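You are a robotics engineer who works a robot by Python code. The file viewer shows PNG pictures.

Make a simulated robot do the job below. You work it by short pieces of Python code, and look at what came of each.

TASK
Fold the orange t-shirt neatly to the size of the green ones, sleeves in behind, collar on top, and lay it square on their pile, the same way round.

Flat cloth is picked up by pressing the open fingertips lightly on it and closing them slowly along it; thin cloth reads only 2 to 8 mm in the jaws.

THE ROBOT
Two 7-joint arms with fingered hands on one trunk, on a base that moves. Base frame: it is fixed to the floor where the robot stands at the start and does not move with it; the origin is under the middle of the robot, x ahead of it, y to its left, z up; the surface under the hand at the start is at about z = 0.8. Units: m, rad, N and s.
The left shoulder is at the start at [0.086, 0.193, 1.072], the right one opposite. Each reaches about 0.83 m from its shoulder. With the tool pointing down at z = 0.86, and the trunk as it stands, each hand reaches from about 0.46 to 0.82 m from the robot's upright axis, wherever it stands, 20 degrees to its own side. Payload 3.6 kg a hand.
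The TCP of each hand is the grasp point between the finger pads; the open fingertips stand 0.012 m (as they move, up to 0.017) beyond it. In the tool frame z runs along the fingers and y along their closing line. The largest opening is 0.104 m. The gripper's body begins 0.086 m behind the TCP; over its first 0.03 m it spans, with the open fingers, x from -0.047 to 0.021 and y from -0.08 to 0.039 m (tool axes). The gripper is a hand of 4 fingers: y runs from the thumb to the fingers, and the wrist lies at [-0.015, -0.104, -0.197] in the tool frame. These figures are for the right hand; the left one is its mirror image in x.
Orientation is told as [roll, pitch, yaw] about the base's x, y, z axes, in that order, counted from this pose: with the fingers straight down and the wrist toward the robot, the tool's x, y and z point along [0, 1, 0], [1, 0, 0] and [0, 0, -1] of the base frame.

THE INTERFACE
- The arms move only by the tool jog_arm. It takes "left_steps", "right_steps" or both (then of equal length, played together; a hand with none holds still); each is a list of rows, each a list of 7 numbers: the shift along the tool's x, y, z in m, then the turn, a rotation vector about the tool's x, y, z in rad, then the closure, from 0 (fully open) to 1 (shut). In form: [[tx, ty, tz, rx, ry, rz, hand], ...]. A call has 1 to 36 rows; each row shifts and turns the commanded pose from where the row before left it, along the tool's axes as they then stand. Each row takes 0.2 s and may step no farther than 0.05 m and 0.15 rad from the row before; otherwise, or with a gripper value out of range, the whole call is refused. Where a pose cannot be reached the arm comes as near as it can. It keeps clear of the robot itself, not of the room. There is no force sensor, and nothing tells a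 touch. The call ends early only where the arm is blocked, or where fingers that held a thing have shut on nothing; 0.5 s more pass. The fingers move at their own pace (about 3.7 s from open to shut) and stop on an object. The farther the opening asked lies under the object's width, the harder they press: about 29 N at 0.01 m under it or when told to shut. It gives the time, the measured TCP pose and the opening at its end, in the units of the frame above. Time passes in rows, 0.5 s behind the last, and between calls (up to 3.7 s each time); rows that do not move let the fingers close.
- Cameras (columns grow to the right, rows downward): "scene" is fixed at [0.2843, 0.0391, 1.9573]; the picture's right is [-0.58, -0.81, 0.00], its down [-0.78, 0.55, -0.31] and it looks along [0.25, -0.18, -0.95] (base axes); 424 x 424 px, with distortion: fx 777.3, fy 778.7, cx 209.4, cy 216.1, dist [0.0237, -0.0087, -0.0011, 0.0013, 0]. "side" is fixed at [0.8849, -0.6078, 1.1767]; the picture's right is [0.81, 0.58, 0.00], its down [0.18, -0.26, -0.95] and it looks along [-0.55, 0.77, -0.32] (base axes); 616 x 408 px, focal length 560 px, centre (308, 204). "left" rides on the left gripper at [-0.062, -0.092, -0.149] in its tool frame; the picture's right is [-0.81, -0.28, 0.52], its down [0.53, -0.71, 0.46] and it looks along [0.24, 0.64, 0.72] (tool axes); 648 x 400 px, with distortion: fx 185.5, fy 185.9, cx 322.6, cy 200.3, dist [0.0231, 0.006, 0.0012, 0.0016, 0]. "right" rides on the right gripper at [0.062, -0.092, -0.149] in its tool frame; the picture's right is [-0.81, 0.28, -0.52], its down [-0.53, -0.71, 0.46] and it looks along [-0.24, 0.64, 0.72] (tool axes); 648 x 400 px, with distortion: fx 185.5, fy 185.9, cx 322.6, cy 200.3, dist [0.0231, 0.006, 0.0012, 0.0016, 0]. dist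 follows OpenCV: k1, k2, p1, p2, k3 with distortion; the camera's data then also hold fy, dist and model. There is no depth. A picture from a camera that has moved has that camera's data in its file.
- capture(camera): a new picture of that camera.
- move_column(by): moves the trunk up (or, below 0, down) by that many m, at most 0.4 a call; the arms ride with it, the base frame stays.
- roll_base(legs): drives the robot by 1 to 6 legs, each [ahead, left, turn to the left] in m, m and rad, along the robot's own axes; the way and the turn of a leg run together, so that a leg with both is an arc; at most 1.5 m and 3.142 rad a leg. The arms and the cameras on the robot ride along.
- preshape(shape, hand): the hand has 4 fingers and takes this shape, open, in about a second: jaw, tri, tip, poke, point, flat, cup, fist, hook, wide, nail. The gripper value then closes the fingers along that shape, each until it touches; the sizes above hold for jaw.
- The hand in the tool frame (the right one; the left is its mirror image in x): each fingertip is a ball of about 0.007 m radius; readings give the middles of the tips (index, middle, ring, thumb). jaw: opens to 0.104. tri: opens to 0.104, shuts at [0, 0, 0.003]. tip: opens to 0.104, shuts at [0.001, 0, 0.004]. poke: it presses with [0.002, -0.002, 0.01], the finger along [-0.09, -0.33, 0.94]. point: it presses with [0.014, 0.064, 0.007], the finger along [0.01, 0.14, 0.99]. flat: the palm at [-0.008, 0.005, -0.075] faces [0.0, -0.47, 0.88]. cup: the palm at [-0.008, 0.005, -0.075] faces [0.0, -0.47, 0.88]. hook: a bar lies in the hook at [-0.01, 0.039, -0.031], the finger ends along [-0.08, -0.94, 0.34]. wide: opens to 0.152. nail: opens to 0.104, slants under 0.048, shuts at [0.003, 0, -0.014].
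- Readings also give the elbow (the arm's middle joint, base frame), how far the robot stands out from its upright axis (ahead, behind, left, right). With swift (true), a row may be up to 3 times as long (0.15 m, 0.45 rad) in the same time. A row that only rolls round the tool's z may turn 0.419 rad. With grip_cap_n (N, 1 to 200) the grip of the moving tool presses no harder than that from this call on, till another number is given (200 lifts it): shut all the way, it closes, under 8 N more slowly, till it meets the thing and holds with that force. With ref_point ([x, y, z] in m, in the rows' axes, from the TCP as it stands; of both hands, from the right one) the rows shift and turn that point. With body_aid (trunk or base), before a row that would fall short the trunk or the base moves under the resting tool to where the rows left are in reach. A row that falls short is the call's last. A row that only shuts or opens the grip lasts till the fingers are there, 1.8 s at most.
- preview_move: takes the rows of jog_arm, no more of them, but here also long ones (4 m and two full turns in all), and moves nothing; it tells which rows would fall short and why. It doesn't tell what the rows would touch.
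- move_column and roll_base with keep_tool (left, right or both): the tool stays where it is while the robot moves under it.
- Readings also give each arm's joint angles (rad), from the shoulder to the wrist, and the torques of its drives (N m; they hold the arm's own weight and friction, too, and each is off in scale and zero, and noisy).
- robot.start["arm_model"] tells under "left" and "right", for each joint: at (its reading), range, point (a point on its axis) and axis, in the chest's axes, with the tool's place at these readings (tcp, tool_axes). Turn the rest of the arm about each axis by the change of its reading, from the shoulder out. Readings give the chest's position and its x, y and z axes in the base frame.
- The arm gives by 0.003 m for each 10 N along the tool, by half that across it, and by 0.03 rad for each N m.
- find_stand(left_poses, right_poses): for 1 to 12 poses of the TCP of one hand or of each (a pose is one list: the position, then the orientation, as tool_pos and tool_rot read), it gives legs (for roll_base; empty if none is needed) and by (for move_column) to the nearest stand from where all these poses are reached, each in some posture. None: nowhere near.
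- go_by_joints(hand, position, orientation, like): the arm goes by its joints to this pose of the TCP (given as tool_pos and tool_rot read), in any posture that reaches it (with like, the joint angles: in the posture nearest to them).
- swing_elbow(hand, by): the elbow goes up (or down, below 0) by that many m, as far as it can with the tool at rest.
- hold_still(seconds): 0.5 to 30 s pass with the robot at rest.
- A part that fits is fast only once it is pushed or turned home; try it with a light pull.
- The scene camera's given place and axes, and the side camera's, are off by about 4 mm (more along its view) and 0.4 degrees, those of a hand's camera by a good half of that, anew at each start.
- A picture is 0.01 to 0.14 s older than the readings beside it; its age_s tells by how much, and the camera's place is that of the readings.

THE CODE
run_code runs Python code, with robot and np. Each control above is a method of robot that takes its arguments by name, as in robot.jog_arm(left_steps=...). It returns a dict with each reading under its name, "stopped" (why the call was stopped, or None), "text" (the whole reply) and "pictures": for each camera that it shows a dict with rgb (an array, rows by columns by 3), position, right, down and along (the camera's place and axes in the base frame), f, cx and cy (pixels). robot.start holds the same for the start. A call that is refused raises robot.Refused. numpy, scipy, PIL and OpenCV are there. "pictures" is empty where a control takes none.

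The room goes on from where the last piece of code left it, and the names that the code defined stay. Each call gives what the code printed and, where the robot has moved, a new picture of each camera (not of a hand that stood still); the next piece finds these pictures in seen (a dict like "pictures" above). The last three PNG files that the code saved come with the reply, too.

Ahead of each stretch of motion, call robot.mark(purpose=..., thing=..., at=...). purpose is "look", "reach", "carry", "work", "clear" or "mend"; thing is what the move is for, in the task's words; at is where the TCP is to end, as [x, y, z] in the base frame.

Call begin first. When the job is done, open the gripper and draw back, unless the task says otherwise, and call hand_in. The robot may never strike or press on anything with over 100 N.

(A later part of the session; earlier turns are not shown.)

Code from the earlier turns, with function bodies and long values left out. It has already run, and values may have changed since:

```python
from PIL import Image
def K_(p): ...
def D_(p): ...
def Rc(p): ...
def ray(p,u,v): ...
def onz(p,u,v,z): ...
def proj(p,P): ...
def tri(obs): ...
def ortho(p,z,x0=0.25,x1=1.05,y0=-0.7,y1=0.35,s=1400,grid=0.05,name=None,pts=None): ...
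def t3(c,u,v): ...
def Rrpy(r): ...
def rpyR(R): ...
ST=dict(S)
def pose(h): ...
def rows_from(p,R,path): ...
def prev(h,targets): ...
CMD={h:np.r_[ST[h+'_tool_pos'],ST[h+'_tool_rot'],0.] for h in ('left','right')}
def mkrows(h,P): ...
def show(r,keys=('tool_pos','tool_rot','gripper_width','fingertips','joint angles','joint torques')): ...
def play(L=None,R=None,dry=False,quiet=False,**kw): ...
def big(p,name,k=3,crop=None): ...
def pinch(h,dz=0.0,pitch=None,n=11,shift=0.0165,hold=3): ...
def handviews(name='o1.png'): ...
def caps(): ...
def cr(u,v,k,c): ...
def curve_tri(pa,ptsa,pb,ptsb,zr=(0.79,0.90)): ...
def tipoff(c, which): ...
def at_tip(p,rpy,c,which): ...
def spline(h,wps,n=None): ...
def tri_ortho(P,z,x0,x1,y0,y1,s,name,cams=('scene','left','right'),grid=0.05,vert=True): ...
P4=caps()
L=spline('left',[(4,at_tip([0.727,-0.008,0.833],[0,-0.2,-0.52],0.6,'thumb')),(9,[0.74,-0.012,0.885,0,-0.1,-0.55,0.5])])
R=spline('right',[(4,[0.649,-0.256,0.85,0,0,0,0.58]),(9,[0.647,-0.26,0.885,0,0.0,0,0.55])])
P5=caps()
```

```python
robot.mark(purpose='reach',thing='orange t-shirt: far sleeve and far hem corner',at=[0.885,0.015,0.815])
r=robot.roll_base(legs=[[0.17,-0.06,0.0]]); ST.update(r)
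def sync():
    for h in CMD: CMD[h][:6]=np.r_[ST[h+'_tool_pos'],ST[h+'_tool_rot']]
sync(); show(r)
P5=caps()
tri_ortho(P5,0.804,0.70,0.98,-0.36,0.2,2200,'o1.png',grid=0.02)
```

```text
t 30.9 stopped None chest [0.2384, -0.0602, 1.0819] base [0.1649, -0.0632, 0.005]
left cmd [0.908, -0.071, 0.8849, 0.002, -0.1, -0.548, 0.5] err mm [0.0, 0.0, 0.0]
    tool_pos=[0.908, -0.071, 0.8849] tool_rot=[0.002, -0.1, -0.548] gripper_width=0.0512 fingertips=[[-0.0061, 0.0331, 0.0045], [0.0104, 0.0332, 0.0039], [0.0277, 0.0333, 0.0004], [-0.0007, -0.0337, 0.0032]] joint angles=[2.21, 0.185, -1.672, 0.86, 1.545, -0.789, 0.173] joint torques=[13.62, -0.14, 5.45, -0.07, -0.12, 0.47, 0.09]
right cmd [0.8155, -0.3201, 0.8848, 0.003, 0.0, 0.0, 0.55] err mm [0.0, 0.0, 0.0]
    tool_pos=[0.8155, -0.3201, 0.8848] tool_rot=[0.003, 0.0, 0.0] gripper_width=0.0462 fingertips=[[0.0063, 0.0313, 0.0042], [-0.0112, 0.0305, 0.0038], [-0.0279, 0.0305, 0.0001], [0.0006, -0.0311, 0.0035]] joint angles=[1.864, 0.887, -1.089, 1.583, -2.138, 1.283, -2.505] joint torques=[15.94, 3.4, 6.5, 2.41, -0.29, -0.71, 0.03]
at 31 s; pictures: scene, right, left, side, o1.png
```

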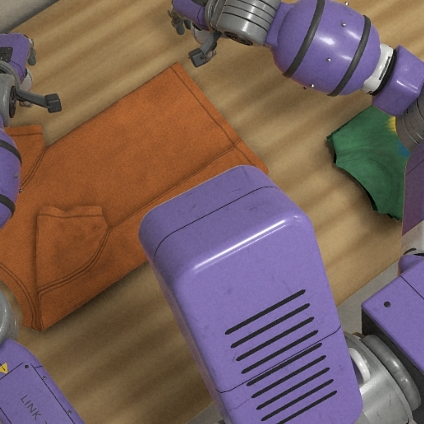

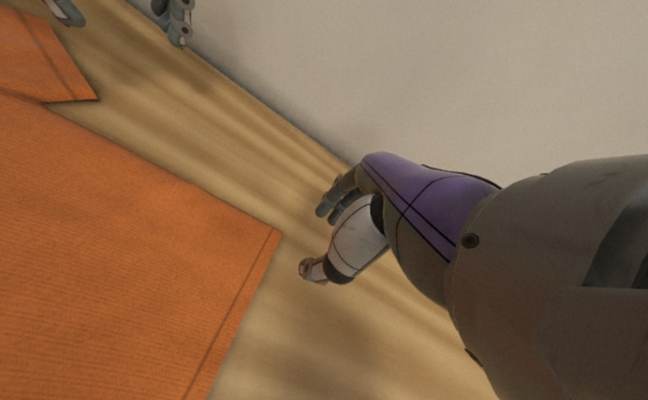

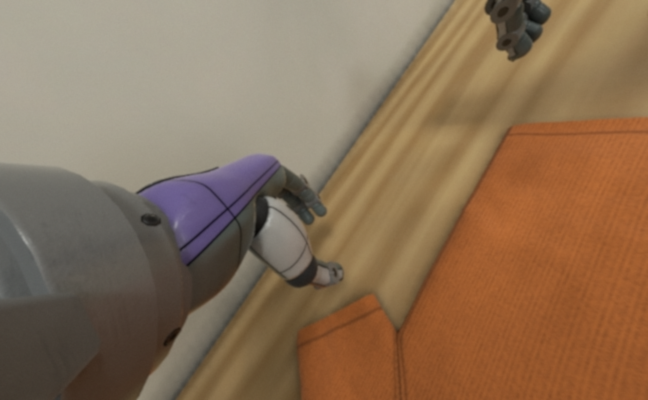

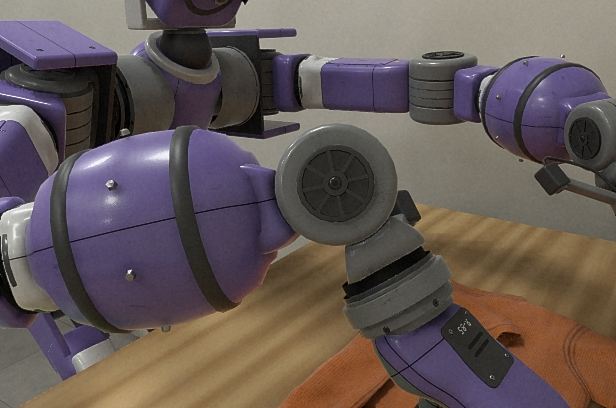

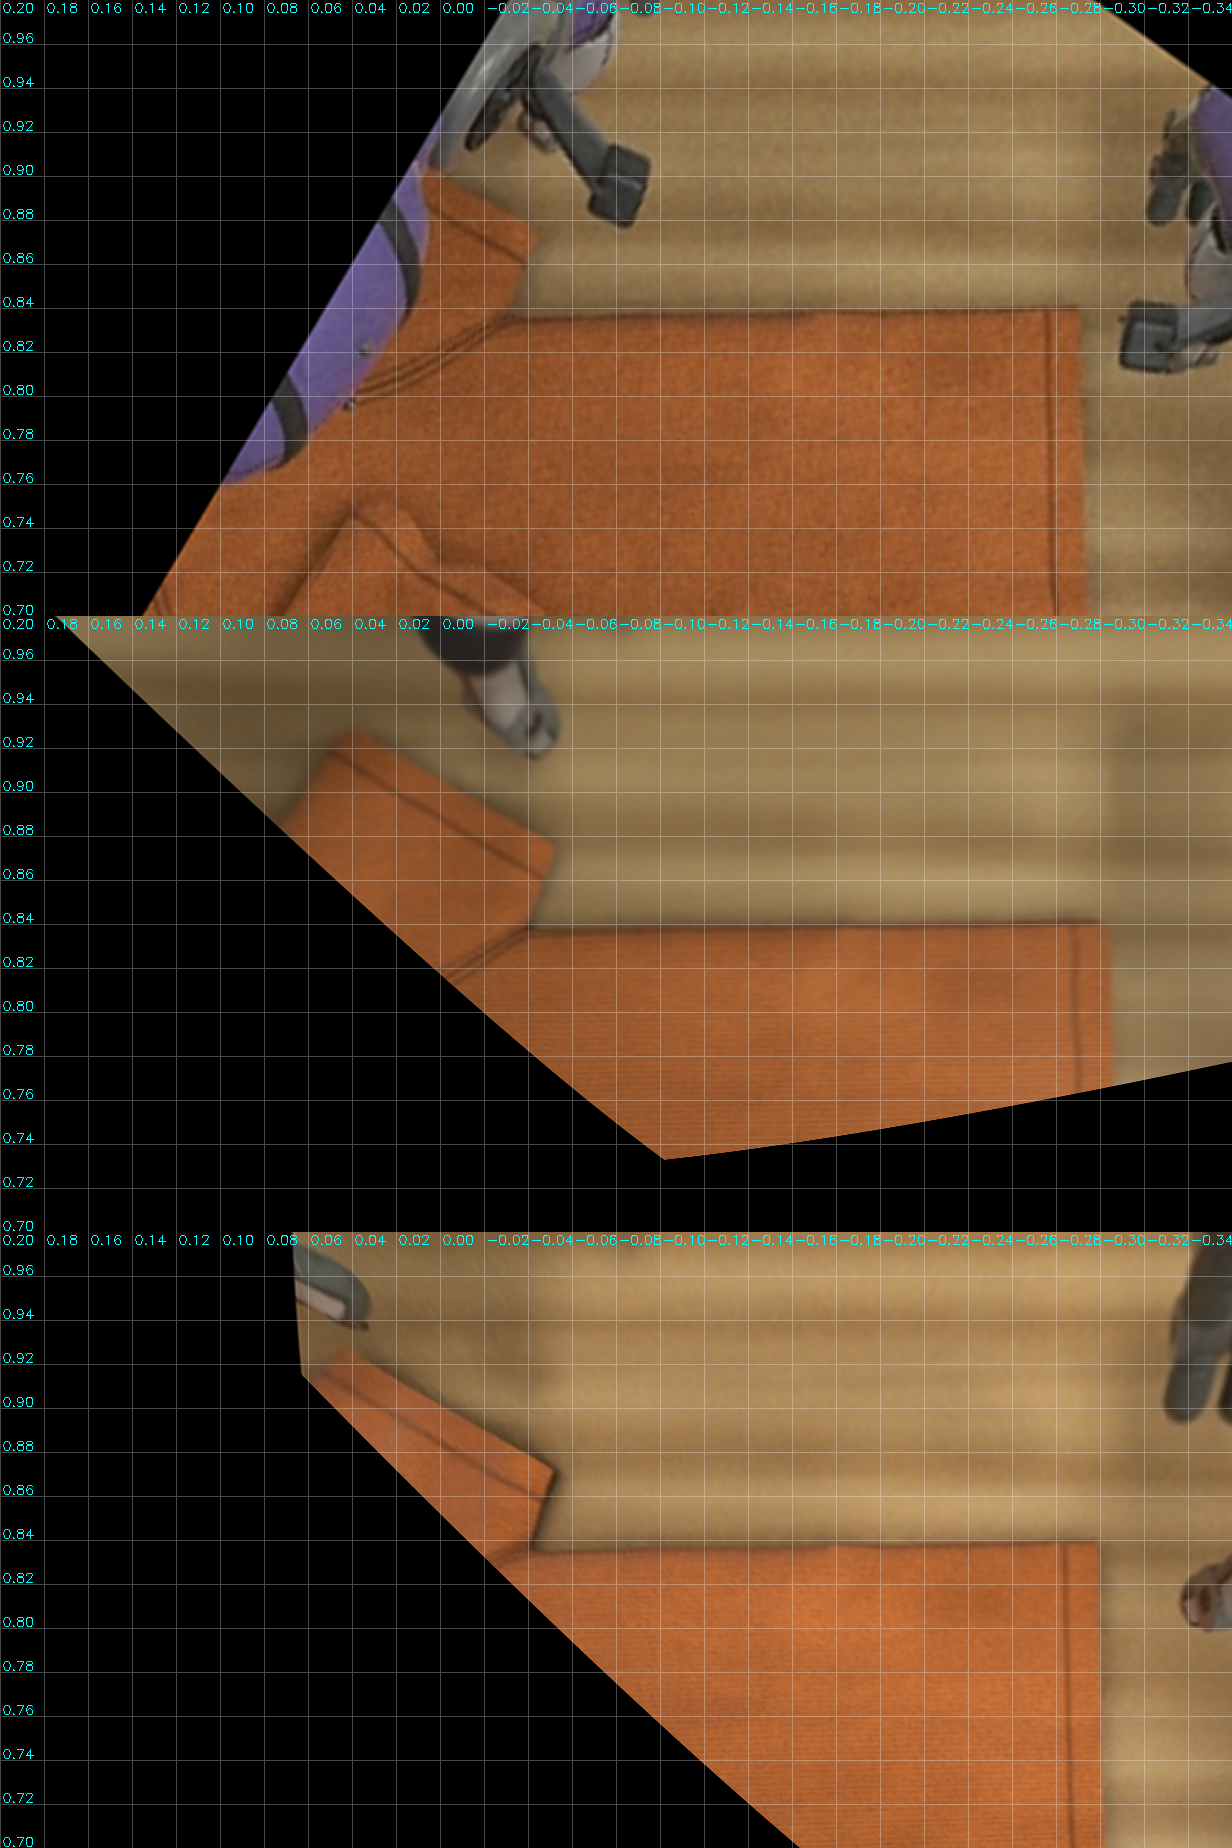

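```python
L=spline('left',[(6,[0.889,0.012,0.835,0,0.0,-0.52,0.6]),(10,[0.887,0.017,0.8112,0,0.02,-0.52,0.6])])
R=spline('right',[(6,[0.818,-0.270,0.835,0,0.01,0.02,0.6]),(10,[0.818,-0.266,0.8112,0,0.02,0.02,0.6])])
play(L,R,dry=True)
r=play(L,R); handviews()
```

```text
left_steps 10 max step 0.023 0.024
right_steps 10 max step 0.0162 0.005
every row is in reach
left fingertips at the last pose, as now bent (base frame): [[0.913, -0.004, 0.806], [0.921, 0.01, 0.806], [0.93, 0.025, 0.81], [0.858, 0.034, 0.809]]
right fingertips at the last pose, as now bent (base frame): [[0.849, -0.259, 0.806], [0.848, -0.276, 0.806], [0.85, -0.293, 0.81], [0.787, -0.267, 0.809]]
t 33.4 stopped None chest [0.2382, -0.0603, 1.0832] base [0.1652, -0.0633, 0.005]
left cmd [0.887, 0.017, 0.8112, 0.0, 0.02, -0.52, 0.6] err mm [0.5, -0.1, 1.0]
    tool_pos=[0.8875, 0.0169, 0.8122] tool_rot=[0.0, 0.021, -0.52] gripper_width=0.0422 fingertips=[[-0.0061, 0.0283, 0.0039], [0.0106, 0.0277, 0.0044], [0.0268, 0.0279, 0.0003], [-0.0006, -0.0286, 0.0037]] joint angles=[2.119, 0.361, -1.707, 0.962, 1.559, -0.796, 0.108] joint torques=[13.04, 0.05, 4.96, -0.82, -0.1, 0.18, 0.06]
right cmd [0.818, -0.266, 0.8112, 0.0, 0.02, 0.02, 0.6] err mm [0.5, 0.4, 1.9]
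    tool_pos=[0.8185, -0.2656, 0.8131] tool_rot=[-0.002, 0.016, 0.019] gripper_width=0.0422 fingertips=[[0.0063, 0.0286, 0.0034], [-0.011, 0.0279, 0.0043], [-0.0287, 0.0297, 0.0001], [0.0, -0.0297, 0.0028]] joint angles=[1.765, 0.77, -1.162, 1.564, -2.278, 1.208, -2.388] joint torques=[14.12, 4.01, 5.38, 2.65, -0.09, -0.15, -0.14]
at 33 s; pictures: scene, right, left, side, o1.png
```

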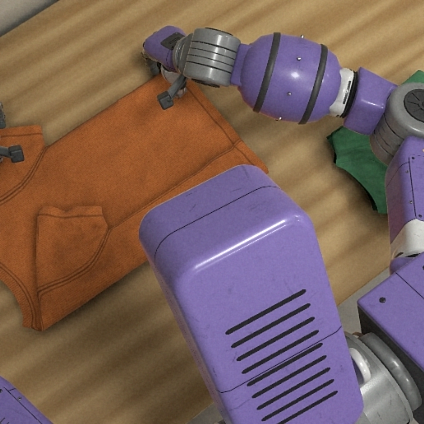

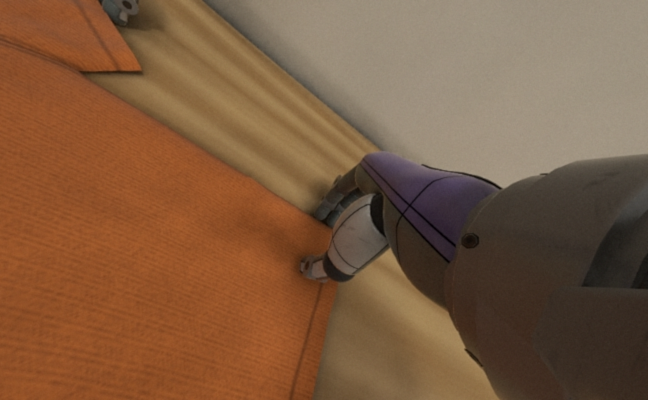

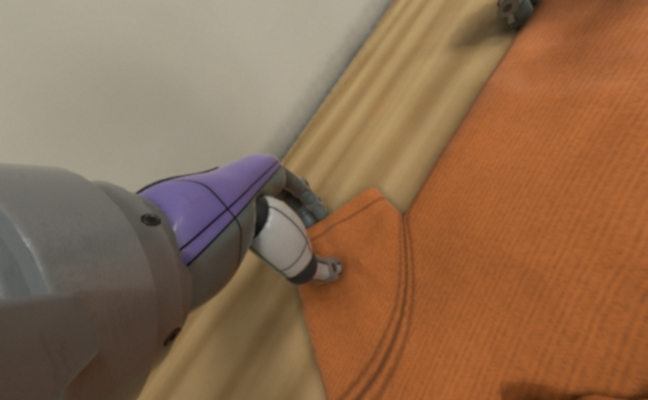

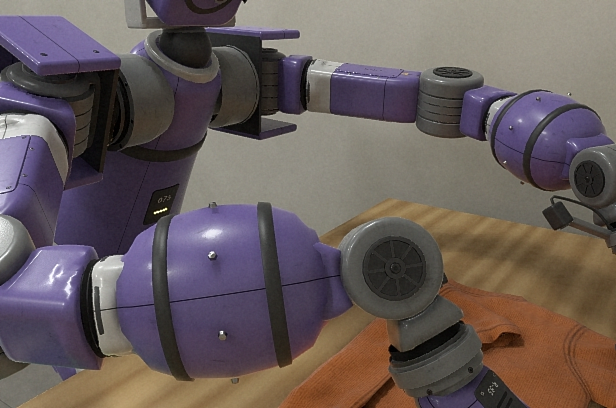

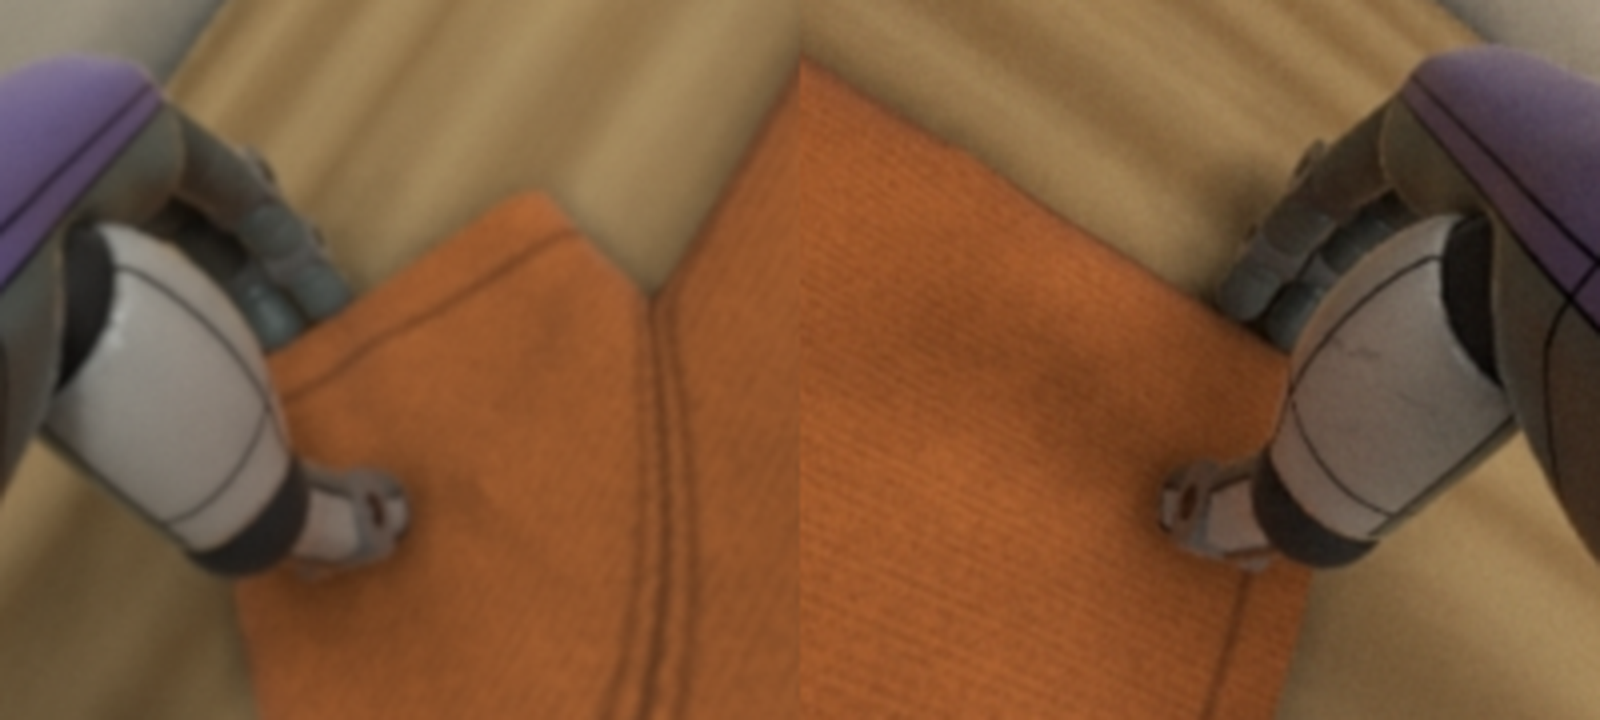

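```python
r=play(pinch('left',0,None,n=12,shift=-0.018,hold=2),pinch('right',0,None,n=12,shift=-0.018,hold=2),grip_cap_n=14); handviews()
```

```text
t 36.8 stopped None chest [0.2385, -0.0604, 1.0832] base [0.1652, -0.0633, 0.005]
left cmd [0.8714, 0.0259, 0.8112, 0.0, 0.02, -0.52, 1.0] err mm [0.2, 0.1, 1.2]
    tool_pos=[0.8716, 0.026, 0.8124] tool_rot=[0.0, 0.021, -0.518] gripper_width=0.0068 fingertips=[[-0.006, 0.01, 0.004], [0.0102, 0.0083, 0.0033], [0.0274, 0.0059, 0.0021], [-0.0006, -0.0046, 0.0009]] joint angles=[2.133, 0.44, -1.724, 1.1, 1.506, -0.789, 0.192] joint torques=[12.89, -0.49, 6.04, -0.13, 0.03, 0.2, 0.02]
right cmd [0.8, -0.2664, 0.8112, 0.0, 0.02, 0.02, 1.0] err mm [0.2, -0.3, 1.4]
    tool_pos=[0.8002, -0.2667, 0.8126] tool_rot=[-0.004, 0.016, 0.019] gripper_width=0.0096 fingertips=[[0.0064, 0.012, 0.0043], [-0.0114, 0.0102, 0.0029], [-0.0278, 0.0085, 0.0005], [0.0015, -0.0039, 0.0]] joint angles=[1.744, 0.817, -1.161, 1.656, -2.288, 1.229, -2.344] joint torques=[13.82, 3.52, 5.29, 2.54, 0.01, -0.18, -0.14]
at 37 s; pictures: scene, right, left, side, o1.png
```

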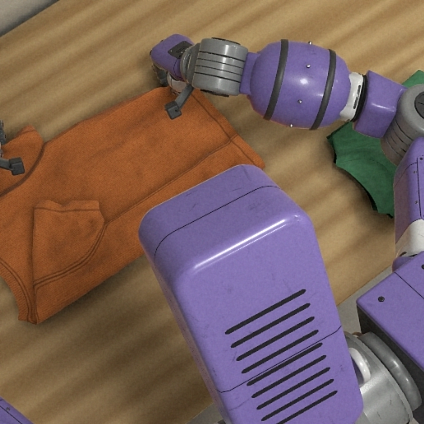

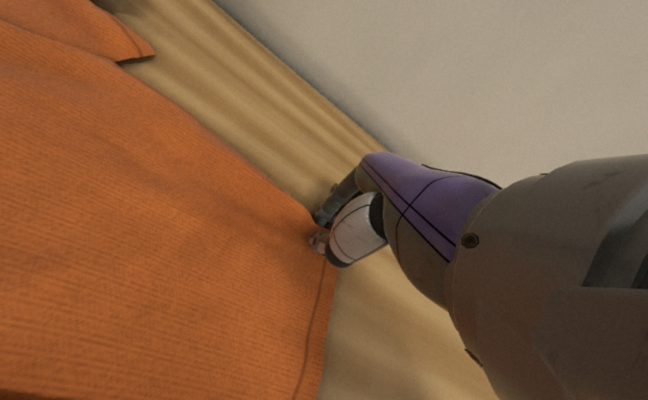

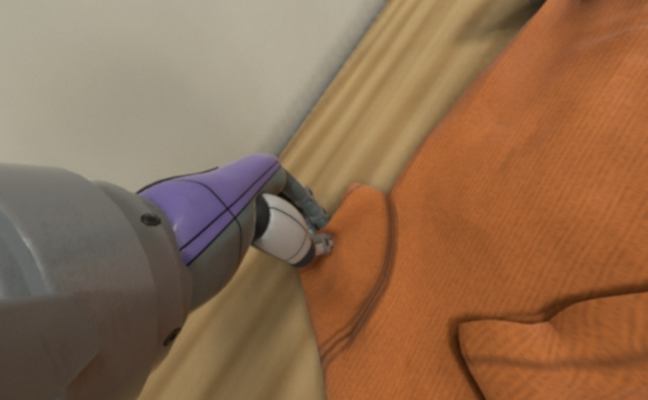

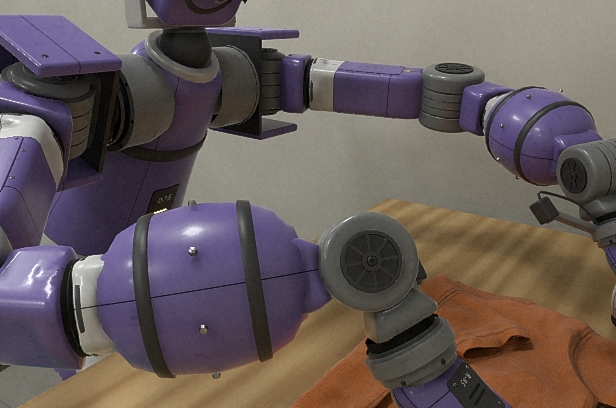

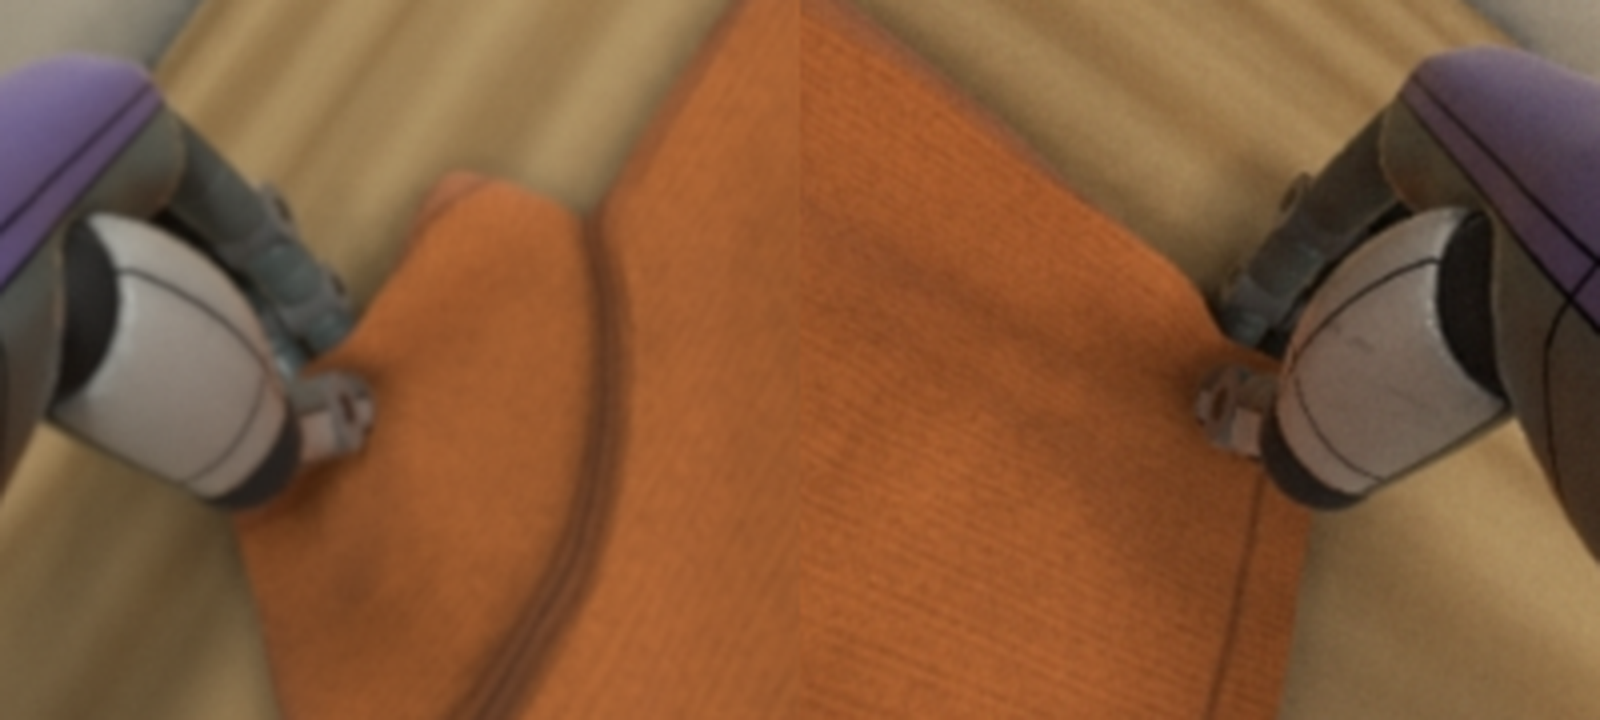

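```python
P6=caps()
a=ortho(P5['scene'],0.81,0.54,0.92,-0.36,0.2,s=2200,grid=0.02);b=ortho(P6['scene'],0.81,0.54,0.92,-0.36,0.2,s=2200,grid=0.02)
Image.fromarray(np.vstack([a,b])).save('o1.png')
```

```text
at 37 s; pictures: o1.png
```

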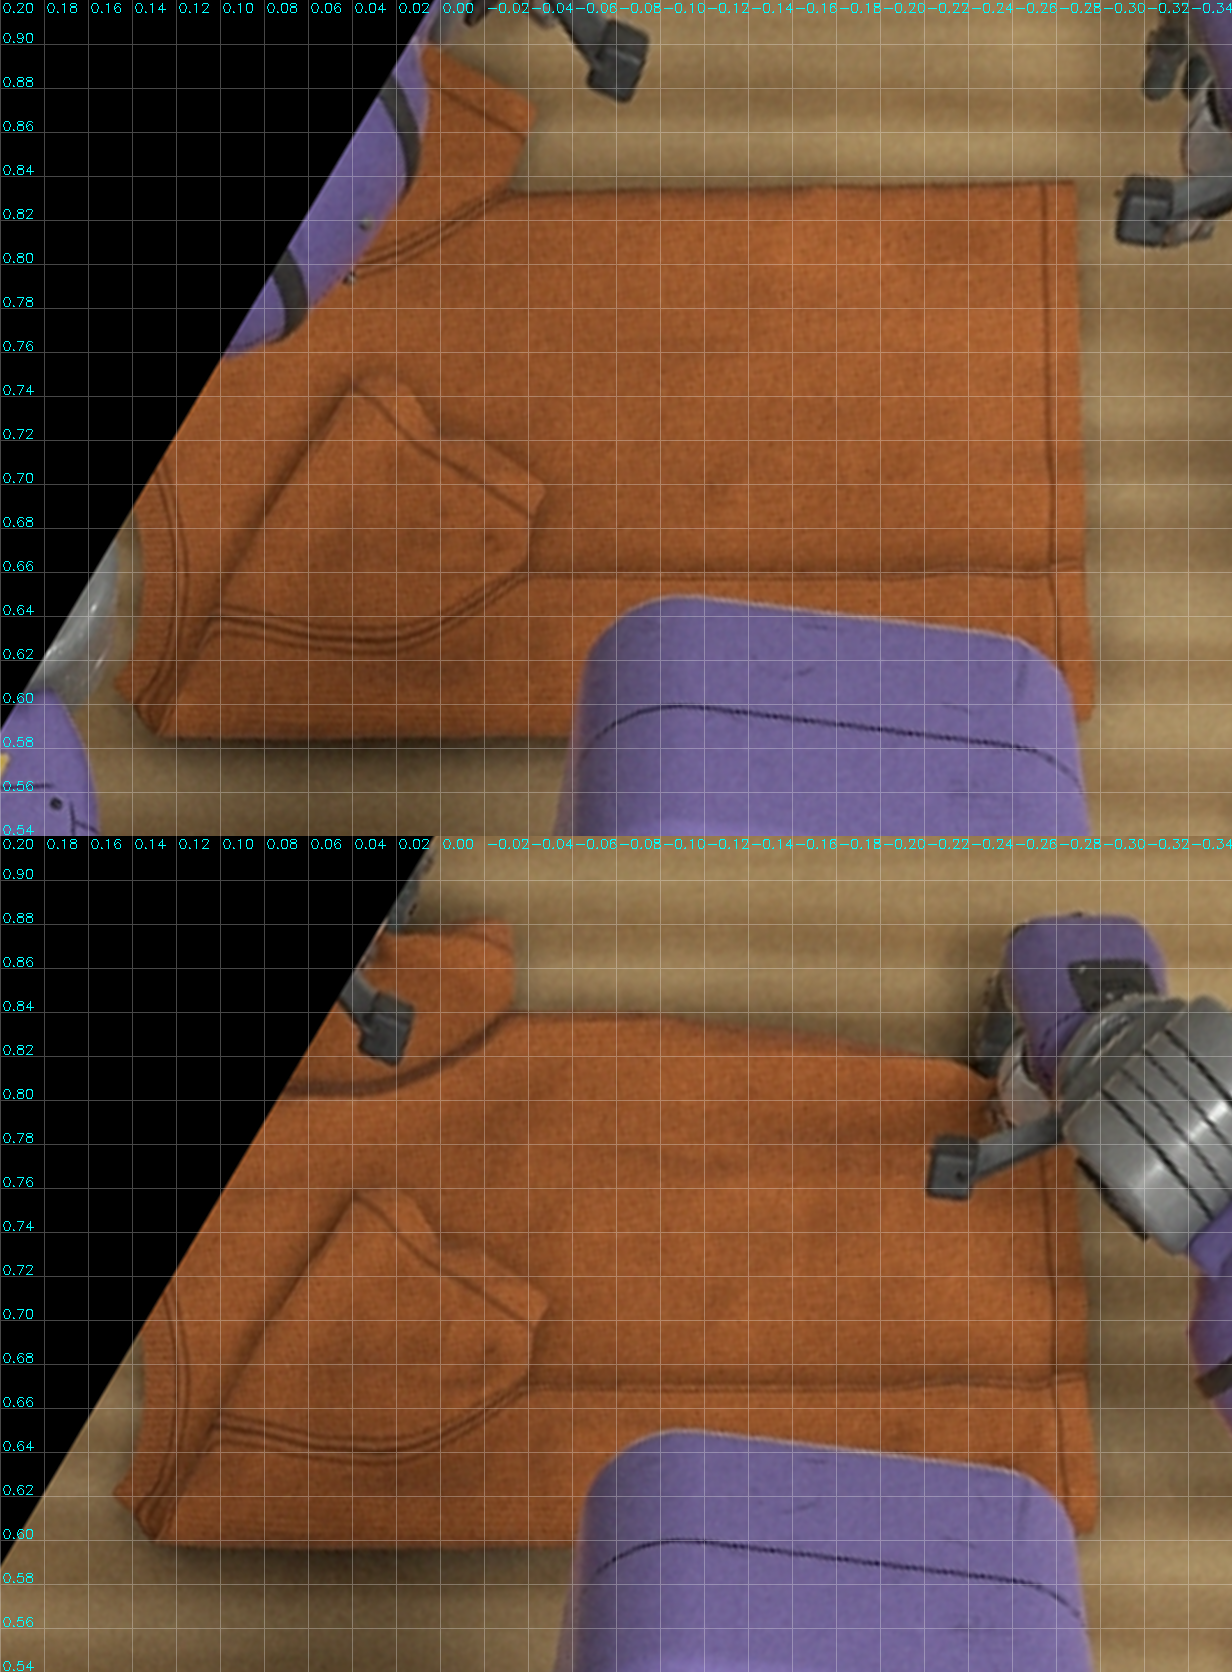

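```python
L=spline('left',[(4,[0.852,0.025,0.853,0,0.0,-0.38,1]),(9,[0.782,0.022,0.897,0,-0.05,0.0,1]),(14,[0.715,0.021,0.876,0,-0.18,0.3,1]),(18,[0.68,0.021,0.842,0,-0.25,0.42,1])])
R=spline('right',[(4,[0.797,-0.266,0.826,0,0.0,0.02,1]),(9,[0.780,-0.266,0.839,0,-0.1,0.02,1]),(14,[0.762,-0.266,0.838,0,-0.28,0.02,1]),(18,[0.751,-0.266,0.83,0,-0.42,0.02,1])])
play(L,R,dry=True)
```

```text
left_steps 18 max step 0.0191 0.086
right_steps 18 max step 0.005 0.046
every row is in reach
left fingertips at the last pose, as now bent (base frame): [[0.692, 0.02, 0.841], [0.684, 0.035, 0.842], [0.675, 0.048, 0.843], [0.676, 0.018, 0.84]]
right fingertips at the last pose, as now bent (base frame): [[0.764, -0.26, 0.831], [0.762, -0.277, 0.831], [0.759, -0.294, 0.833], [0.748, -0.265, 0.828]]
at 37 s; pictures: scene, side
```

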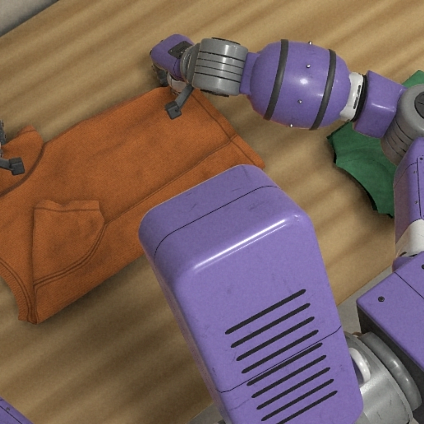

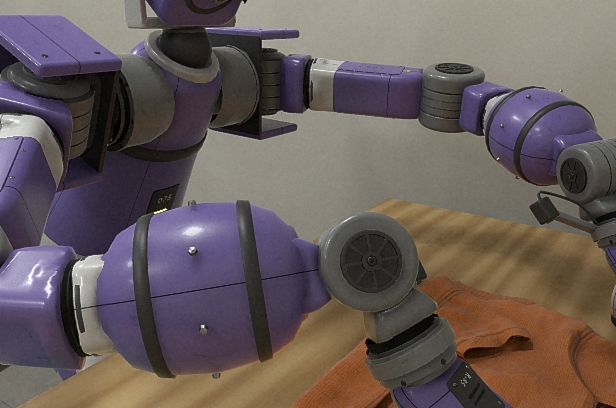

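```python
robot.mark(purpose='work',thing='orange t-shirt: fold far side and sleeve in',at=[0.68,0.021,0.842])
r=play(L,R)
P6=caps()
tri_ortho(P6,0.812,0.56,0.88,-0.36,0.2,2000,'o1.png',grid=0.02)
big(P6['side'],'o2.png',3,(120,150,616,408)); handviews('o3.png')
```

```text
t 41.5 stopped None chest [0.2391, -0.0604, 1.081] base [0.1652, -0.0633, 0.005]
left cmd [0.68, 0.021, 0.842, 0.0, -0.25, 0.42, 1.0] err mm [0.0, -0.2, 0.9]
    tool_pos=[0.68, 0.0208, 0.8429] tool_rot=[-0.002, -0.246, 0.419] gripper_width=0.004 fingertips=[[-0.0062, 0.0089, 0.0038], [0.0107, 0.0072, 0.004], [0.0268, 0.0039, 0.0008], [-0.0006, -0.0046, 0.0009]] joint angles=[2.313, 0.464, -1.936, 2.183, 0.763, -1.761, 2.175] joint torques=[9.76, 0.36, 6.64, 0.43, -0.85, -0.51, 0.11]
right cmd [0.751, -0.266, 0.83, 0.0, -0.42, 0.02, 1.0] err mm [0.5, -1.3, 2.0]
    tool_pos=[0.7515, -0.2673, 0.832] tool_rot=[0.005, -0.407, 0.026] gripper_width=0.0071 fingertips=[[0.006, 0.0115, 0.0044], [-0.0109, 0.0091, 0.0024], [-0.0283, 0.0062, 0.0003], [0.0015, -0.0039, 0.0]] joint angles=[1.267, 0.997, -0.836, 2.145, -2.857, 1.114, -2.087] joint torques=[11.5, 5.98, 6.04, 3.97, -0.52, -0.56, 0.04]
at 41 s; pictures: scene, right, left, side, o1.png, o2.png, o3.png
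```

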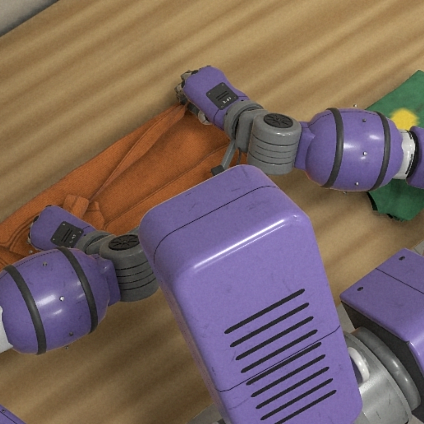

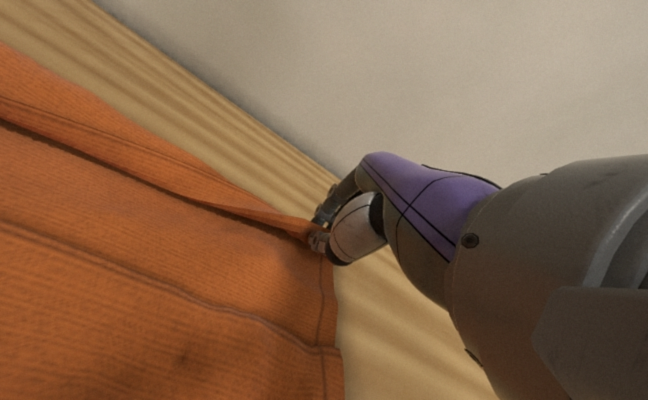

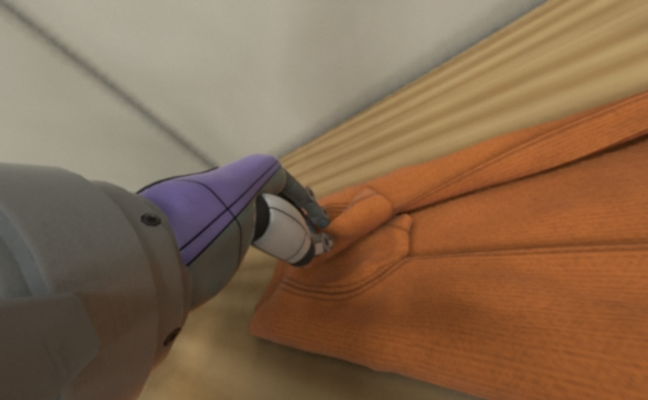

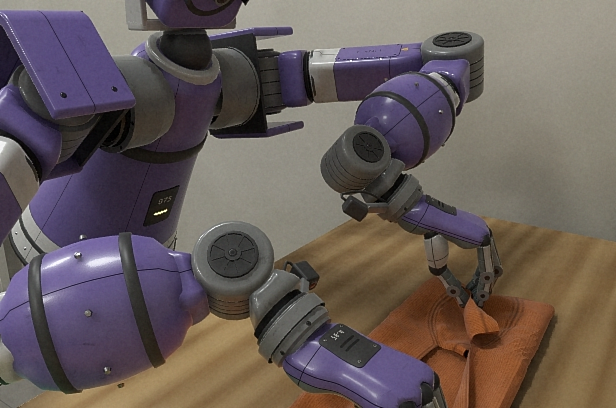

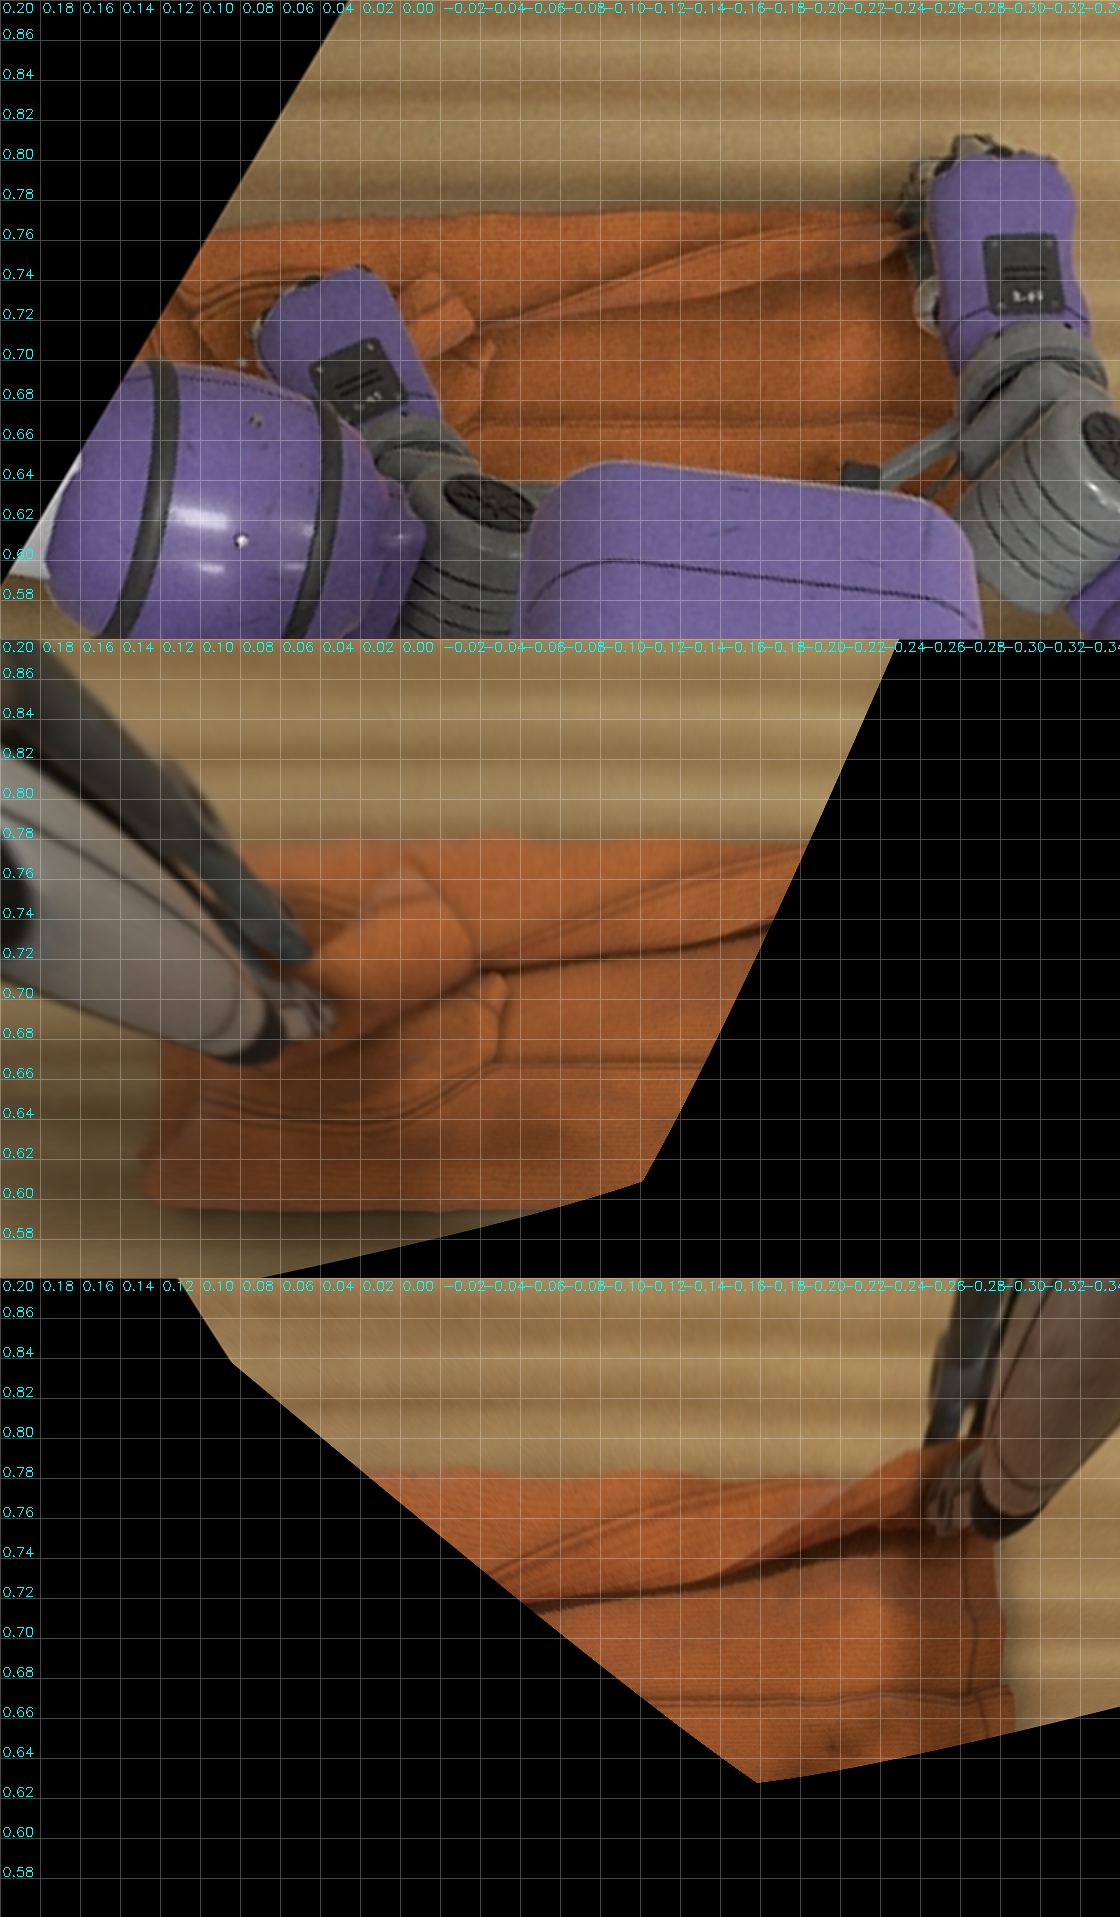

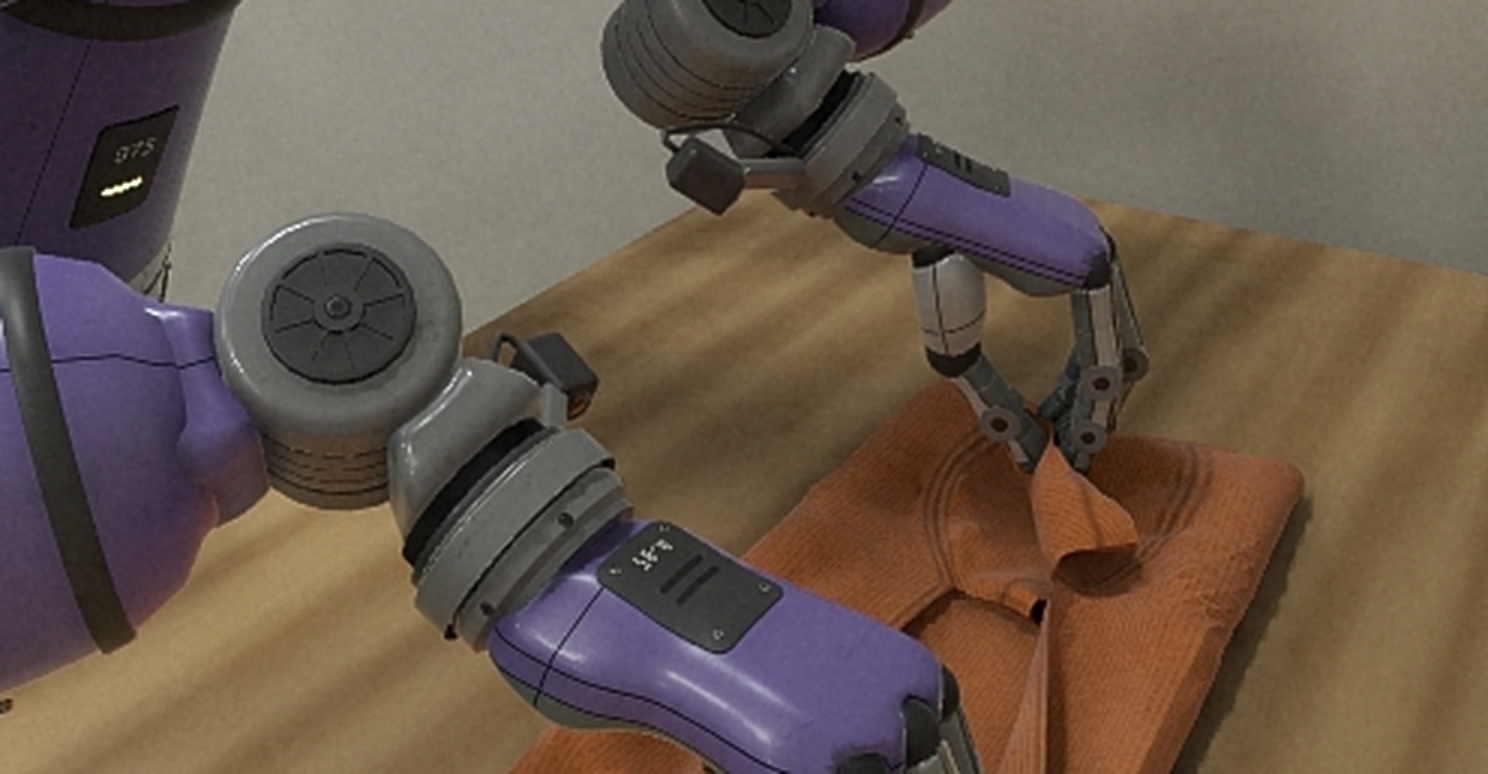

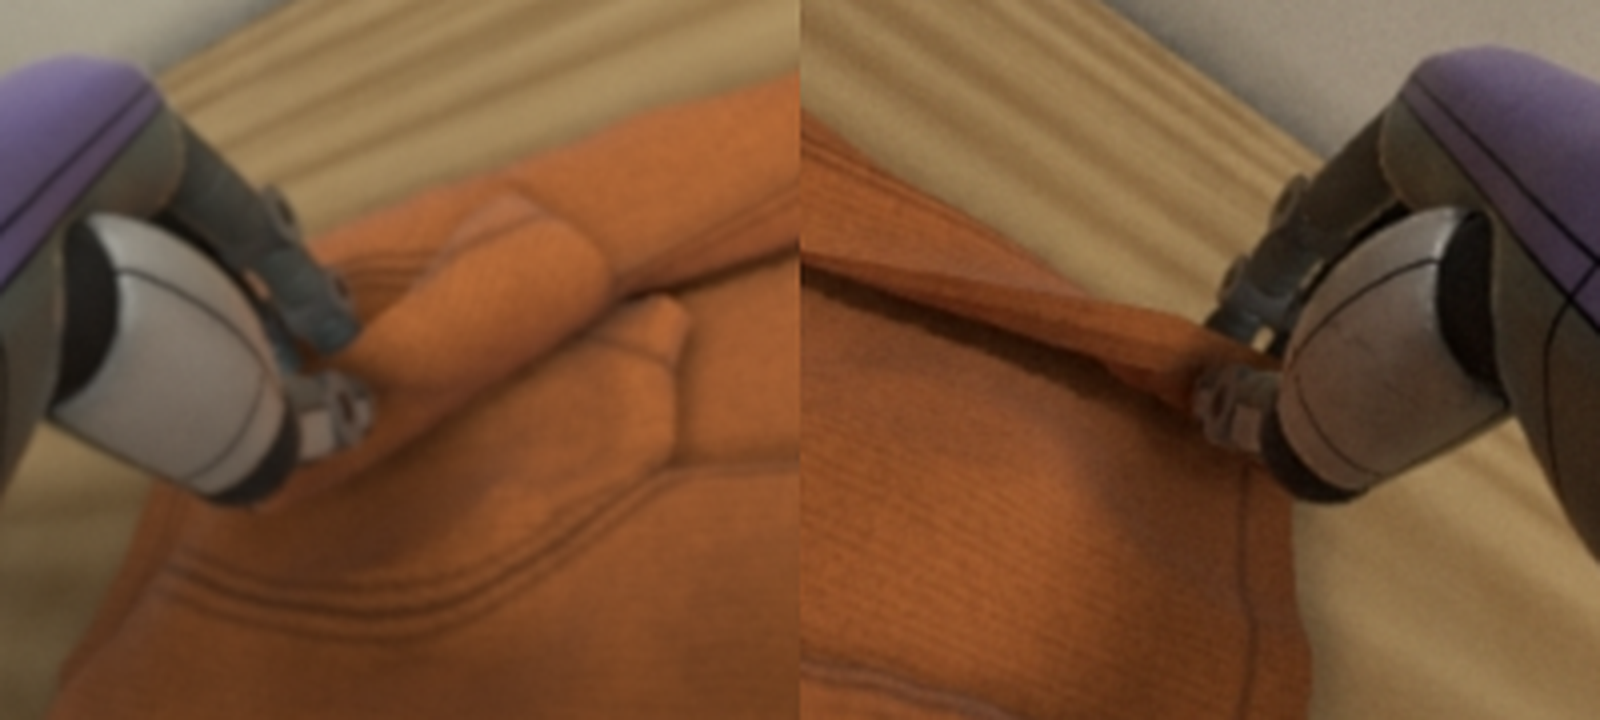

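```python
def open_about(h,which,rpy1,c1,dp=(0,0,0),n=8):
    c=CMD[h]; p0=c[:3]+Rrpy(c[3:6])@tipoff(c[6],which); P=[]
    for i in range(1,n+1):
        s=i/n; e=s*s*(3-2*s)
        P.append(at_tip(p0+np.array(dp)*e,c[3:6]+(np.array(rpy1)-c[3:6])*min(1,s*1.2),c[6]+(c1-c[6])*s,which))
    return np.array(P)
L=open_about('left','f',[0,0.1,0.42],0.5,dp=(-0.008,-0.004,0.0),n=10)
R=open_about('right','f',[0,0.1,0.02],0.45,dp=(-0.008,0,0.002),n=10)
for q in R: print(np.round(q[:3]+Rrpy(q[3:6])@tipoff(q[6],'thumb'),4),np.round(q[:3]+Rrpy(q[3:6])@tipoff(q[6],'f'),4))
robot.mark(purpose='work',thing='orange t-shirt: let the far flap down flat',at=[0.72,-0.266,0.835])
r=play(L,R)
P6=caps()
big(P6['right'],'o1.png',4,(0,60,430,400));big(P6['side'],'o2.png',4,(300,200,616,408));big(P6['left'],'o3.png',4,(230,100,648,400))
```

```text
[ 0.7394 -0.2662  0.8234] [ 0.7593 -0.2658  0.8295]
[ 0.733  -0.2663  0.8232] [ 0.7586 -0.2658  0.8296]
[ 0.7262 -0.2665  0.8237] [ 0.7577 -0.2658  0.8298]
[ 0.7191 -0.2666  0.825 ] [ 0.7567 -0.2658  0.8301]
[ 0.712  -0.2667  0.827 ] [ 0.7555 -0.2658  0.8304]
[ 0.705  -0.2668  0.8298] [ 0.7543 -0.2658  0.8307]
[ 0.6982 -0.2669  0.8332] [ 0.7532 -0.2658  0.831 ]
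[ 0.6919 -0.267   0.8373] [ 0.7523 -0.2658  0.8312]
[ 0.6857 -0.2672  0.8393] [ 0.7517 -0.2658  0.8313]
[ 0.6798 -0.2673  0.8399] [ 0.7515 -0.2658  0.8314]
t 43.9 stopped None chest [0.2385, -0.0604, 1.0845] base [0.1652, -0.0633, 0.005]
left cmd [0.6495, 0.0069, 0.8473, 0.0, 0.1, 0.42, 0.5] err mm [0.4, -0.1, 0.5]
    tool_pos=[0.6499, 0.0068, 0.8478] tool_rot=[0.0, 0.098, 0.421] gripper_width=0.0502 fingertips=[[-0.006, 0.0333, 0.0046], [0.0104, 0.0336, 0.0044], [0.0284, 0.0331, 0.0009], [0.0002, -0.0332, 0.0028]] joint angles=[2.302, 0.541, -1.784, 2.121, 1.098, -1.623, 2.016] joint torques=[9.73, -0.28, 6.81, 0.2, -0.76, -0.37, 0.06]
right cmd [0.716, -0.2665, 0.839, 0.0, 0.1, 0.02, 0.45] err mm [0.6, -0.3, 0.1]
    tool_pos=[0.7166, -0.2668, 0.8391] tool_rot=[0.002, 0.098, 0.021] gripper_width=0.0552 fingertips=[[0.0062, 0.0359, 0.0037], [-0.011, 0.0356, 0.004], [-0.0274, 0.0358, 0.0018], [-0.0016, -0.0352, 0.0031]] joint angles=[1.532, 0.894, -0.853, 1.977, -2.269, 1.522, -2.321] joint torques=[13.73, 4.14, 6.09, 3.11, -0.28, -0.56, -0.02]
at 44 s; pictures: scene, right, left, side, o1.png, o2.png, o3.png
```

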